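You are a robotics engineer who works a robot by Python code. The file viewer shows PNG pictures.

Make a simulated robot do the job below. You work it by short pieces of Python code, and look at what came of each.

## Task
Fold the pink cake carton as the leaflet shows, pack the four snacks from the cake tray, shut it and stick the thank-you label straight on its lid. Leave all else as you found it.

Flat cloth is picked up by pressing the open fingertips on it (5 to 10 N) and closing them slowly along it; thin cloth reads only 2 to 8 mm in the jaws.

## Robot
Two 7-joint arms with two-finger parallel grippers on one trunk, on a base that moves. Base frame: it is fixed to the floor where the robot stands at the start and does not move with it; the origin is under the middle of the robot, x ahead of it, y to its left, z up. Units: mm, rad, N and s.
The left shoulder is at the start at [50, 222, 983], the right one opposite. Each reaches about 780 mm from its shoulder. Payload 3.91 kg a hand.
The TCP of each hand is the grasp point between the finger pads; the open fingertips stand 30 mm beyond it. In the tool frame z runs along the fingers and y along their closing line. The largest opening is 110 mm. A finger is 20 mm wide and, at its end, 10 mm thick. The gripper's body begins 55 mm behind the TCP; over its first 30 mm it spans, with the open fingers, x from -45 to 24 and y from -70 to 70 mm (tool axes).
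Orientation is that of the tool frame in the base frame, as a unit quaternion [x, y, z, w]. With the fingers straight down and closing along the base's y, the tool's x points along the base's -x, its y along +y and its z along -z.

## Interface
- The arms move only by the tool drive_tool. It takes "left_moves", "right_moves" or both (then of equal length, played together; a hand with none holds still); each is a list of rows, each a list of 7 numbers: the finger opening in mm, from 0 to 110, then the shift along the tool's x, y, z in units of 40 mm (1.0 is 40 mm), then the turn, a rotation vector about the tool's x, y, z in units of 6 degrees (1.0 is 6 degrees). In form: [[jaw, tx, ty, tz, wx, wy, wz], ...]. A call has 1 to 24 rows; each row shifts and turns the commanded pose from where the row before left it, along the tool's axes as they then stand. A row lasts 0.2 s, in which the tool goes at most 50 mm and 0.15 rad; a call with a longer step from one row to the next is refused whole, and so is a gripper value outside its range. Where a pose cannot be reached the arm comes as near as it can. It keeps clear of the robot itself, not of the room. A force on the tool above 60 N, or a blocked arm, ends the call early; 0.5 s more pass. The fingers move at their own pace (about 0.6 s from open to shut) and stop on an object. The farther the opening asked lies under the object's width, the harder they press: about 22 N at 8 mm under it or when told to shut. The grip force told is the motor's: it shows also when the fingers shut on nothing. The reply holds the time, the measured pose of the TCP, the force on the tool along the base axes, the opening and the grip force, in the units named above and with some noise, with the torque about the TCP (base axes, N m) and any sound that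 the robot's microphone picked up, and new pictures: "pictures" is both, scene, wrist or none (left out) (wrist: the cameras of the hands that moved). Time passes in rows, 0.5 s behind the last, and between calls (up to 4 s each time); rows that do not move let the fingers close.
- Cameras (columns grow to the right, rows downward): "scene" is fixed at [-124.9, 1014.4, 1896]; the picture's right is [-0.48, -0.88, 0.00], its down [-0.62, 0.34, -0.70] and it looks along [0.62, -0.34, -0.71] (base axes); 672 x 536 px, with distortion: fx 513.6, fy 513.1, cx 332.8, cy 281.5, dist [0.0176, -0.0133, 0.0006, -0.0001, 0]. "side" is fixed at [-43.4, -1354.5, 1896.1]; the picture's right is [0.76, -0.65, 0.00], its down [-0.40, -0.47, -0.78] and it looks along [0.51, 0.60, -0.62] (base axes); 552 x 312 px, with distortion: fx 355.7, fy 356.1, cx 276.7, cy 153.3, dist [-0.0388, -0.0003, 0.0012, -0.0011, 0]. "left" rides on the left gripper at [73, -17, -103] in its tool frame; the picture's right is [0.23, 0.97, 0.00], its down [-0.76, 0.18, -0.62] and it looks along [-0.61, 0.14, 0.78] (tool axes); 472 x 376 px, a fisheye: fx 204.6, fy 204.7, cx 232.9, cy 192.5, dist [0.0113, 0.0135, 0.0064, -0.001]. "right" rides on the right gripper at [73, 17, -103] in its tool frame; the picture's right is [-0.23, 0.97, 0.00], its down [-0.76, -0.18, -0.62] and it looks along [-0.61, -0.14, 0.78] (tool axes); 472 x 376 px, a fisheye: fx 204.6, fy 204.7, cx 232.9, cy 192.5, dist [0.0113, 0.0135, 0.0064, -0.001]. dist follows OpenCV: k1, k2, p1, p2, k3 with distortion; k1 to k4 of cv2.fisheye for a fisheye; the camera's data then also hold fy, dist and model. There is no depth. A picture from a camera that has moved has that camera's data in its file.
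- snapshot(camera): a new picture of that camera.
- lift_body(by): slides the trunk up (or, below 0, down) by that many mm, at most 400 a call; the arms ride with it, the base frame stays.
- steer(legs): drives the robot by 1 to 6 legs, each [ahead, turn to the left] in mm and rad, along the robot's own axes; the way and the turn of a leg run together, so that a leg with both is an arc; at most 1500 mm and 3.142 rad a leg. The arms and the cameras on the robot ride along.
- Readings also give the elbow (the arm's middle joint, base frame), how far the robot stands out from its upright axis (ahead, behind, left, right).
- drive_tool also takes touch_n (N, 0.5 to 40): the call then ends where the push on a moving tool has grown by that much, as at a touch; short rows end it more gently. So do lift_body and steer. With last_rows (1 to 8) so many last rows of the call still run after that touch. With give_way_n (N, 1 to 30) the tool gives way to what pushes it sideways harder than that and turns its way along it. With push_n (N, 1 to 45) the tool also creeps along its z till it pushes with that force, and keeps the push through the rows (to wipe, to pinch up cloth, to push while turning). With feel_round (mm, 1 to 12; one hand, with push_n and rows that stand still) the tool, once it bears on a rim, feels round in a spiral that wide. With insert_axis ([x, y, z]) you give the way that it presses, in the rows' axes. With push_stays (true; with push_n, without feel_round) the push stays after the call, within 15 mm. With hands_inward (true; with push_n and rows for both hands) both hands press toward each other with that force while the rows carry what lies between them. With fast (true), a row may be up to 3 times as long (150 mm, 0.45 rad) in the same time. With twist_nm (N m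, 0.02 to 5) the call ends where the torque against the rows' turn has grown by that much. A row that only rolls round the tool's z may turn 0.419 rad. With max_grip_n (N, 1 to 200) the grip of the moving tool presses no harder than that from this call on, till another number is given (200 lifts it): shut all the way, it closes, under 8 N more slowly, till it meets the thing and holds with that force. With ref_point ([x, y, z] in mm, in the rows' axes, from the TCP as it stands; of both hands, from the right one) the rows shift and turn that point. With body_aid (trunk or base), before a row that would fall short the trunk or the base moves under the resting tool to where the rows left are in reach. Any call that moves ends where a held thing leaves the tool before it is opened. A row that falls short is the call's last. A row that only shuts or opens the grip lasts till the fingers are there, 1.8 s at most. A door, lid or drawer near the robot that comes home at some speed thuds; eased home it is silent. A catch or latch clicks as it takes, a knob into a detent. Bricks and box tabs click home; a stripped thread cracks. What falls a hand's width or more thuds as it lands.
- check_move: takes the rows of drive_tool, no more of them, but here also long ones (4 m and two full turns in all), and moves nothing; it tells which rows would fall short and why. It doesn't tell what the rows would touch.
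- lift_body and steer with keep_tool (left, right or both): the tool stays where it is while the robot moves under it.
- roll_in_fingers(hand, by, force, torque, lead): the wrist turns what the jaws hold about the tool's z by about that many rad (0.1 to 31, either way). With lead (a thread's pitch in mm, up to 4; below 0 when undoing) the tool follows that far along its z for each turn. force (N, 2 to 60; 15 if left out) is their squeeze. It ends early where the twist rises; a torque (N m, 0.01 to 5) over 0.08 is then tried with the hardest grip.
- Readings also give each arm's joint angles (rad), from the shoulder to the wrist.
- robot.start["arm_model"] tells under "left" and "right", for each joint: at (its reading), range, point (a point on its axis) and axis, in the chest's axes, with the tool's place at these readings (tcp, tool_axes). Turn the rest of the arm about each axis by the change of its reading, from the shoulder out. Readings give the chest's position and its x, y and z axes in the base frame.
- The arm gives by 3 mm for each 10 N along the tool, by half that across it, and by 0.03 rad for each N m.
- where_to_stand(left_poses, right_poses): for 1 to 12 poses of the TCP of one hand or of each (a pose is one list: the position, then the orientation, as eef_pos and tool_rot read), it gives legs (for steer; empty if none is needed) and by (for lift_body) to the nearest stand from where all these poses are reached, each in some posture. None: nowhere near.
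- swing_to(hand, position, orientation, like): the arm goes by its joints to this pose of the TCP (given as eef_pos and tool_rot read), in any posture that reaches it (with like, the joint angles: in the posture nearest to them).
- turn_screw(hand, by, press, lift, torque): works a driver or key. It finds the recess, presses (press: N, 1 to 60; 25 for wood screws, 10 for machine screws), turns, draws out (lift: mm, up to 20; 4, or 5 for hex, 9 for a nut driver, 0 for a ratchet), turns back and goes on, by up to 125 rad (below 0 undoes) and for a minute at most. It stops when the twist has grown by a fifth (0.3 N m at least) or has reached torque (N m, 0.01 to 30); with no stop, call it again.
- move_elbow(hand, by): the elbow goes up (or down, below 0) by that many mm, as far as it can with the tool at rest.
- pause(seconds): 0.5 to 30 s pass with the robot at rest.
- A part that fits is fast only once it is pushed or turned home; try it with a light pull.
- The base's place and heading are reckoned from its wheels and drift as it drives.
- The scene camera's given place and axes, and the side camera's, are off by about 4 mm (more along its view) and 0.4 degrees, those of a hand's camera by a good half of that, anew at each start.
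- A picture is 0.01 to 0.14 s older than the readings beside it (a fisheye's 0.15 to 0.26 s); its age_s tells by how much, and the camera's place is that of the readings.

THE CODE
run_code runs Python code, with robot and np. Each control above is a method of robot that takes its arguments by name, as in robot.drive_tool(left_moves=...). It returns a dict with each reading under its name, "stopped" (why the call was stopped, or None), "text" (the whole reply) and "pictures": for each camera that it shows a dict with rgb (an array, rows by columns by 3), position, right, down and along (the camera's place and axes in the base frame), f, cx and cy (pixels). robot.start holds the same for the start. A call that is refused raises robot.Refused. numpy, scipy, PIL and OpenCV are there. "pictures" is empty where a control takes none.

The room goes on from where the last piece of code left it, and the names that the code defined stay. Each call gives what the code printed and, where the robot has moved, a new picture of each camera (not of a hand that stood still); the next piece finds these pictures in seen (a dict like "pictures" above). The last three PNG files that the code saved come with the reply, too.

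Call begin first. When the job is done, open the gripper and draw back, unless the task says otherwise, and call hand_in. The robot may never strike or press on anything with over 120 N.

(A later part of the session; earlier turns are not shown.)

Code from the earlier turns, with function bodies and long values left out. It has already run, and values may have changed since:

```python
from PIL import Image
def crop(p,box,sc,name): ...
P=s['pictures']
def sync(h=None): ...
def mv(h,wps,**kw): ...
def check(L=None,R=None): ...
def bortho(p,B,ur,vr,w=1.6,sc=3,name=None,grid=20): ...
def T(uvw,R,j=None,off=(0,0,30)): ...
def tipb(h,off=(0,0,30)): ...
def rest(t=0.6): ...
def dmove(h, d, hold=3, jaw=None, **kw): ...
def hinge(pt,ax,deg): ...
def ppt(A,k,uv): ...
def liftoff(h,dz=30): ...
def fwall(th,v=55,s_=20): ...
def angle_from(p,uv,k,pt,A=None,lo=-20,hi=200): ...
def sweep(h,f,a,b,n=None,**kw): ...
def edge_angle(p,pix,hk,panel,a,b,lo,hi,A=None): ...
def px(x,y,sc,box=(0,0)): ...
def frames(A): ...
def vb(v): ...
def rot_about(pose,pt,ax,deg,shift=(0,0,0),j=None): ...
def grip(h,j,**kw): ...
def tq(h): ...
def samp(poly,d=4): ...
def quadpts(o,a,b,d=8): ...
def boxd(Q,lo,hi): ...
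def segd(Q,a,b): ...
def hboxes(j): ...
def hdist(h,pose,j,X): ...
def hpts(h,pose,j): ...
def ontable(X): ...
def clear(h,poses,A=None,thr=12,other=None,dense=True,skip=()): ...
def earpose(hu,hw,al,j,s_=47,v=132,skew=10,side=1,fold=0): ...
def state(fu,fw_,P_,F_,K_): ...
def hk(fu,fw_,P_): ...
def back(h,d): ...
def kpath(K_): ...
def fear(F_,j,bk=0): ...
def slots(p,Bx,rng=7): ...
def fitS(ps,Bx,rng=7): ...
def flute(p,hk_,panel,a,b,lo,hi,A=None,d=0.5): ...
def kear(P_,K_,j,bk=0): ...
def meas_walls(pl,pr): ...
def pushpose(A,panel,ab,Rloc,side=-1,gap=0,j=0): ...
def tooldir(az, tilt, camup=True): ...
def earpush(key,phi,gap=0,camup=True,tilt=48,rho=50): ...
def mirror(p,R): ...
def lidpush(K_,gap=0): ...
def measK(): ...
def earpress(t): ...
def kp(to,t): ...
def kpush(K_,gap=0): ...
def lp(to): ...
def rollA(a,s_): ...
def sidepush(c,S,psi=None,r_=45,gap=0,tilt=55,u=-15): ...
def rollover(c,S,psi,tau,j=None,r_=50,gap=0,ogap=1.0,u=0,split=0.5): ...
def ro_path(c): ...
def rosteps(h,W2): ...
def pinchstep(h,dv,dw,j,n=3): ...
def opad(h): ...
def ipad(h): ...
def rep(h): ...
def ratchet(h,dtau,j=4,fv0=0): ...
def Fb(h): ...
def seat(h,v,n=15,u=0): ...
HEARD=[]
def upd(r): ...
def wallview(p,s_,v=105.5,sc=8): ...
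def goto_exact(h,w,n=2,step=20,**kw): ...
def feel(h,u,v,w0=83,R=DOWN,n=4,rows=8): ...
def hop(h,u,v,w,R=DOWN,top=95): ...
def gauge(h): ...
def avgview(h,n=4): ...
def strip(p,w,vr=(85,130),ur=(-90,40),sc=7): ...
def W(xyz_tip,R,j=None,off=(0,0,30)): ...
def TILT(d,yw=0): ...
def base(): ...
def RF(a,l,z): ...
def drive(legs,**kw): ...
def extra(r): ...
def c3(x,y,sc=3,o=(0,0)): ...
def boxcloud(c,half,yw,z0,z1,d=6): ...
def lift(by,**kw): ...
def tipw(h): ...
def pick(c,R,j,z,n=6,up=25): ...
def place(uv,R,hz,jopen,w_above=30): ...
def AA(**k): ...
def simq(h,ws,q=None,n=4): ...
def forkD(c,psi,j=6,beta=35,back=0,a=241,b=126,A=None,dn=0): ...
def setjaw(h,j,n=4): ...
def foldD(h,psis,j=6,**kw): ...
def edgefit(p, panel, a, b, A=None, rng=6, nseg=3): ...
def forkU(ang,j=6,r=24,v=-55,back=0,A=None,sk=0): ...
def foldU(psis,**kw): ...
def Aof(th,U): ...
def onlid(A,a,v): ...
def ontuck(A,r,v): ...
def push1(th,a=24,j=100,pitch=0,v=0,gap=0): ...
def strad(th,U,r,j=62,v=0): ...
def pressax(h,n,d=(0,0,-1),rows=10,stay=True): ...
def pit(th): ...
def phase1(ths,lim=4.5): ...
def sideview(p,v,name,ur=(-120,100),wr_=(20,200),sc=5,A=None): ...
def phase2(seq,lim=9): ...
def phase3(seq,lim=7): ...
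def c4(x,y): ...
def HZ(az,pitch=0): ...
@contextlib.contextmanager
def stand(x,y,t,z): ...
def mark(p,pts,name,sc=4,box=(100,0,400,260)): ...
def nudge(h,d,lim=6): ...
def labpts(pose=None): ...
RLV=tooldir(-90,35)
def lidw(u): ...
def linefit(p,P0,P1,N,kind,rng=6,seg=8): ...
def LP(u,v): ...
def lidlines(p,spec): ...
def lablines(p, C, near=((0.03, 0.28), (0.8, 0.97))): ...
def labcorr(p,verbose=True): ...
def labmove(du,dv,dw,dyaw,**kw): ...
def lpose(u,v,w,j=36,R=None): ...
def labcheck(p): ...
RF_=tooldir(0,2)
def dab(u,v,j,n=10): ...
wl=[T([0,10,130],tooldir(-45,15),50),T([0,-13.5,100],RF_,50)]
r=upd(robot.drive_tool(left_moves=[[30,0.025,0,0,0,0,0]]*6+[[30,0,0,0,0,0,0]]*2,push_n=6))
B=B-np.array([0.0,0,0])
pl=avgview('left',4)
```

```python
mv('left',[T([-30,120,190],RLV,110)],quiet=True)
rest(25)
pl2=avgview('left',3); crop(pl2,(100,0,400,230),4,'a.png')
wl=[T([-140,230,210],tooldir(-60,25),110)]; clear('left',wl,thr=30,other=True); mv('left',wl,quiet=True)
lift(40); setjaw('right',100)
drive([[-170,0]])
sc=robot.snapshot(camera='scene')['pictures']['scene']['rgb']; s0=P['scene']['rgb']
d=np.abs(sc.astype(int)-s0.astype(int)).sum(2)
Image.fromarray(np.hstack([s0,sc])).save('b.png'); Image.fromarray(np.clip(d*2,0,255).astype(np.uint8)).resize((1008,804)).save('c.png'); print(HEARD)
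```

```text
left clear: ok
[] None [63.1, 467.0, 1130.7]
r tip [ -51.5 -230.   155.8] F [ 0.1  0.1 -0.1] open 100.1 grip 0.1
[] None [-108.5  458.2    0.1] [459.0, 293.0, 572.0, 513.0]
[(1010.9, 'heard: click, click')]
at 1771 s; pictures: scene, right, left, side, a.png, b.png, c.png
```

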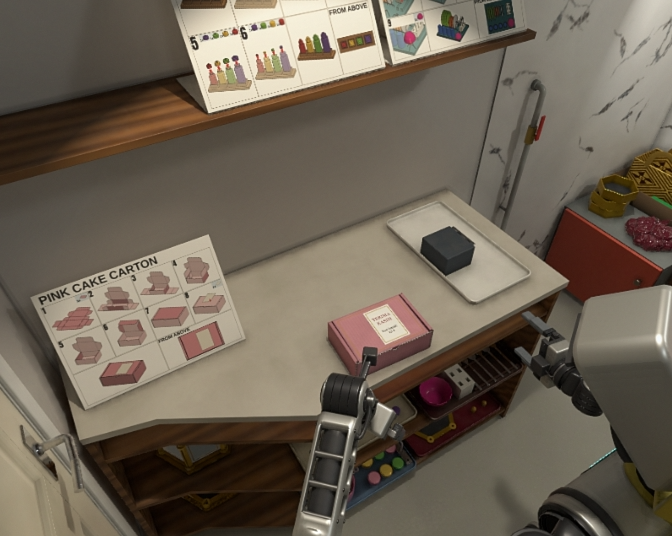

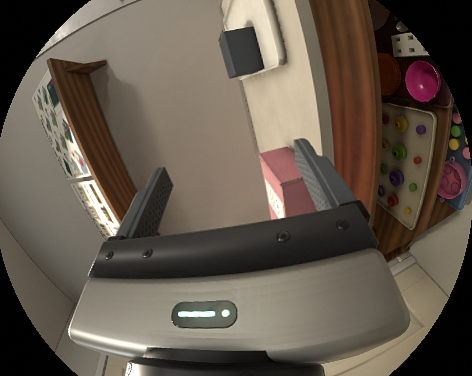

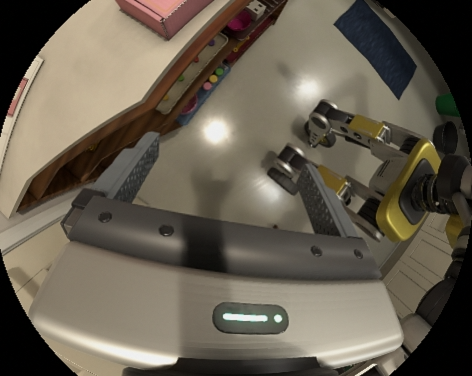

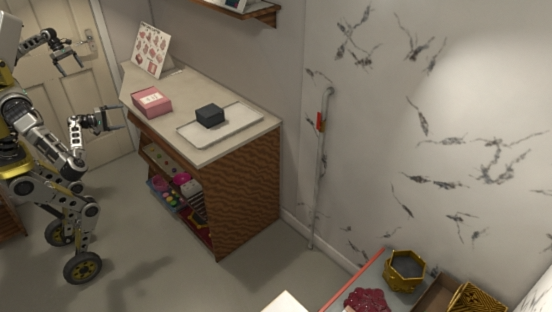

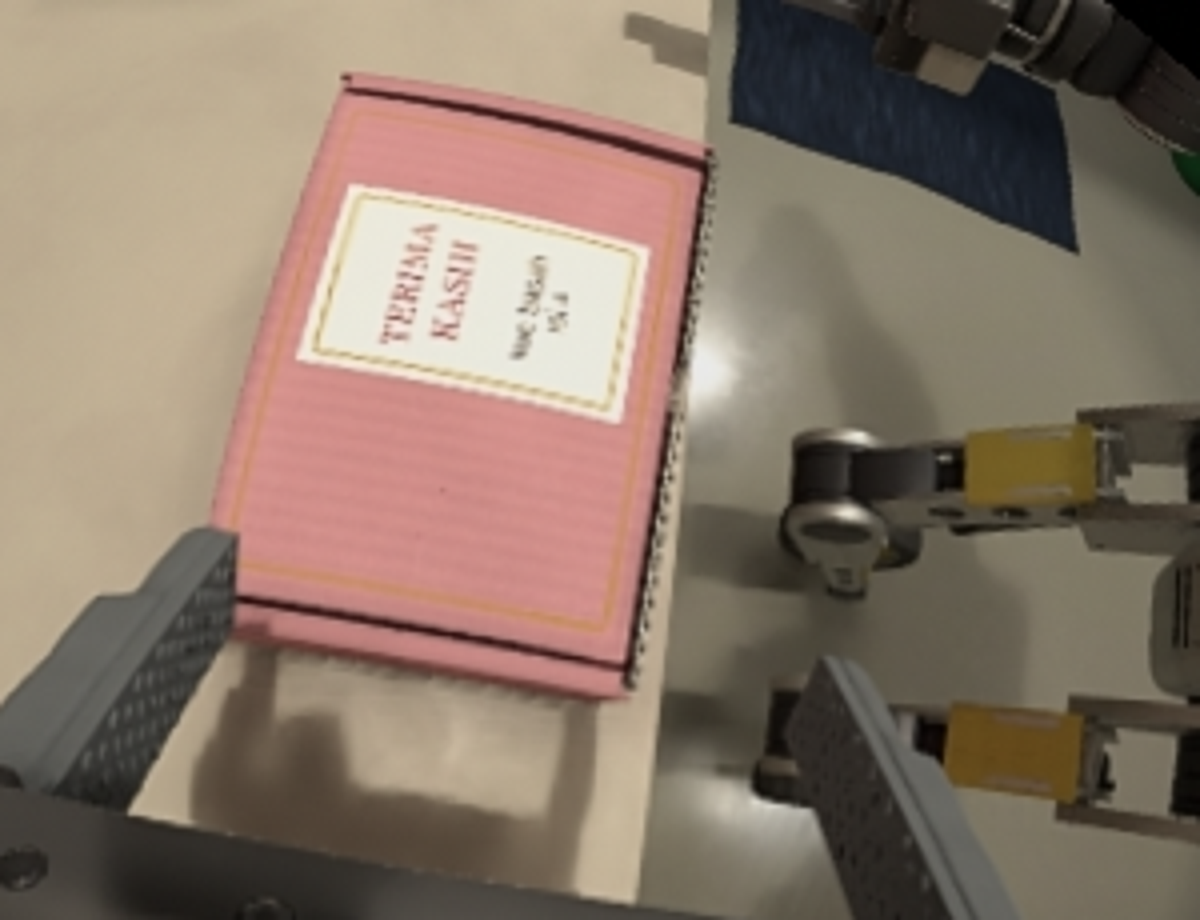

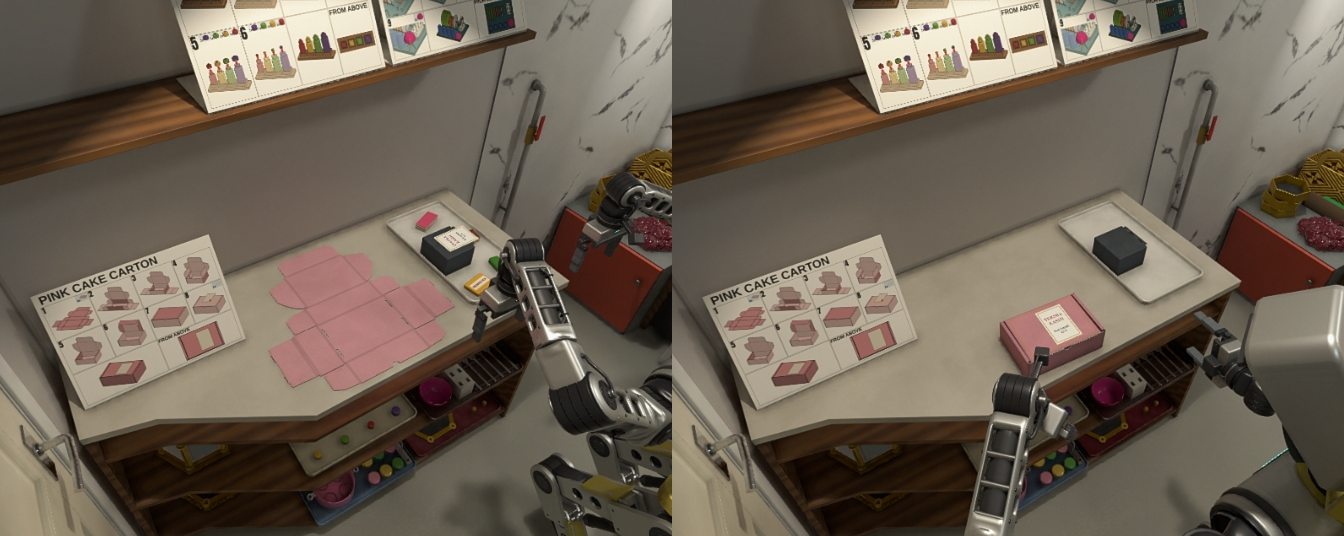

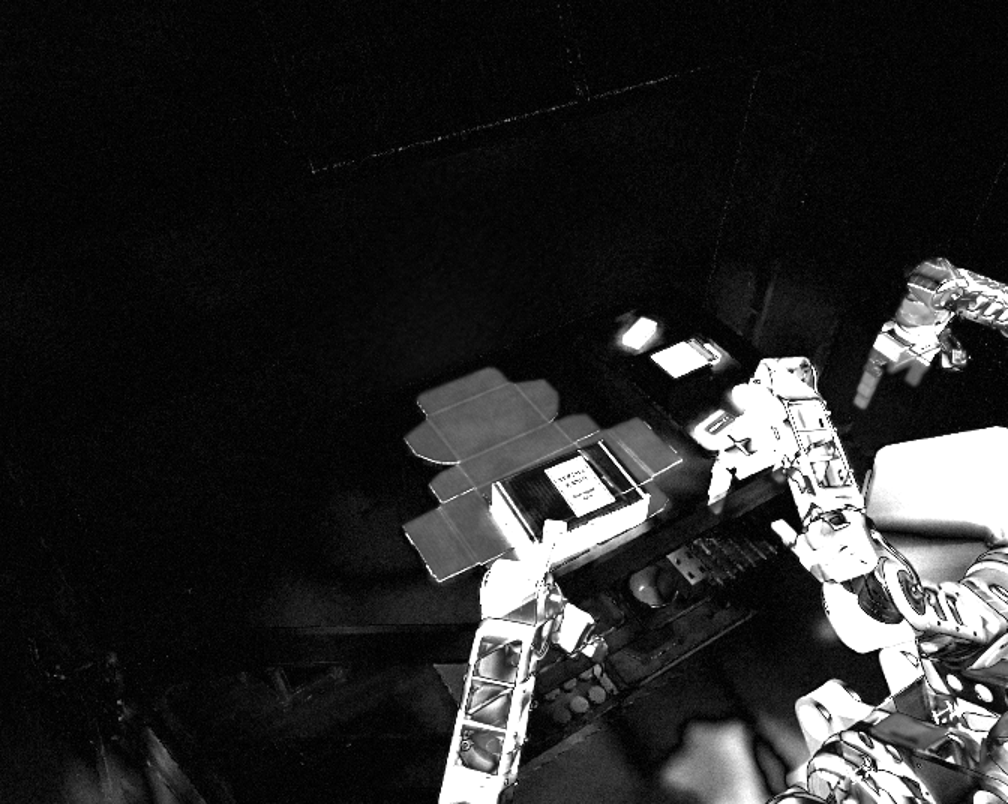

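Request:
hand_in()

```text
Handed in.
```

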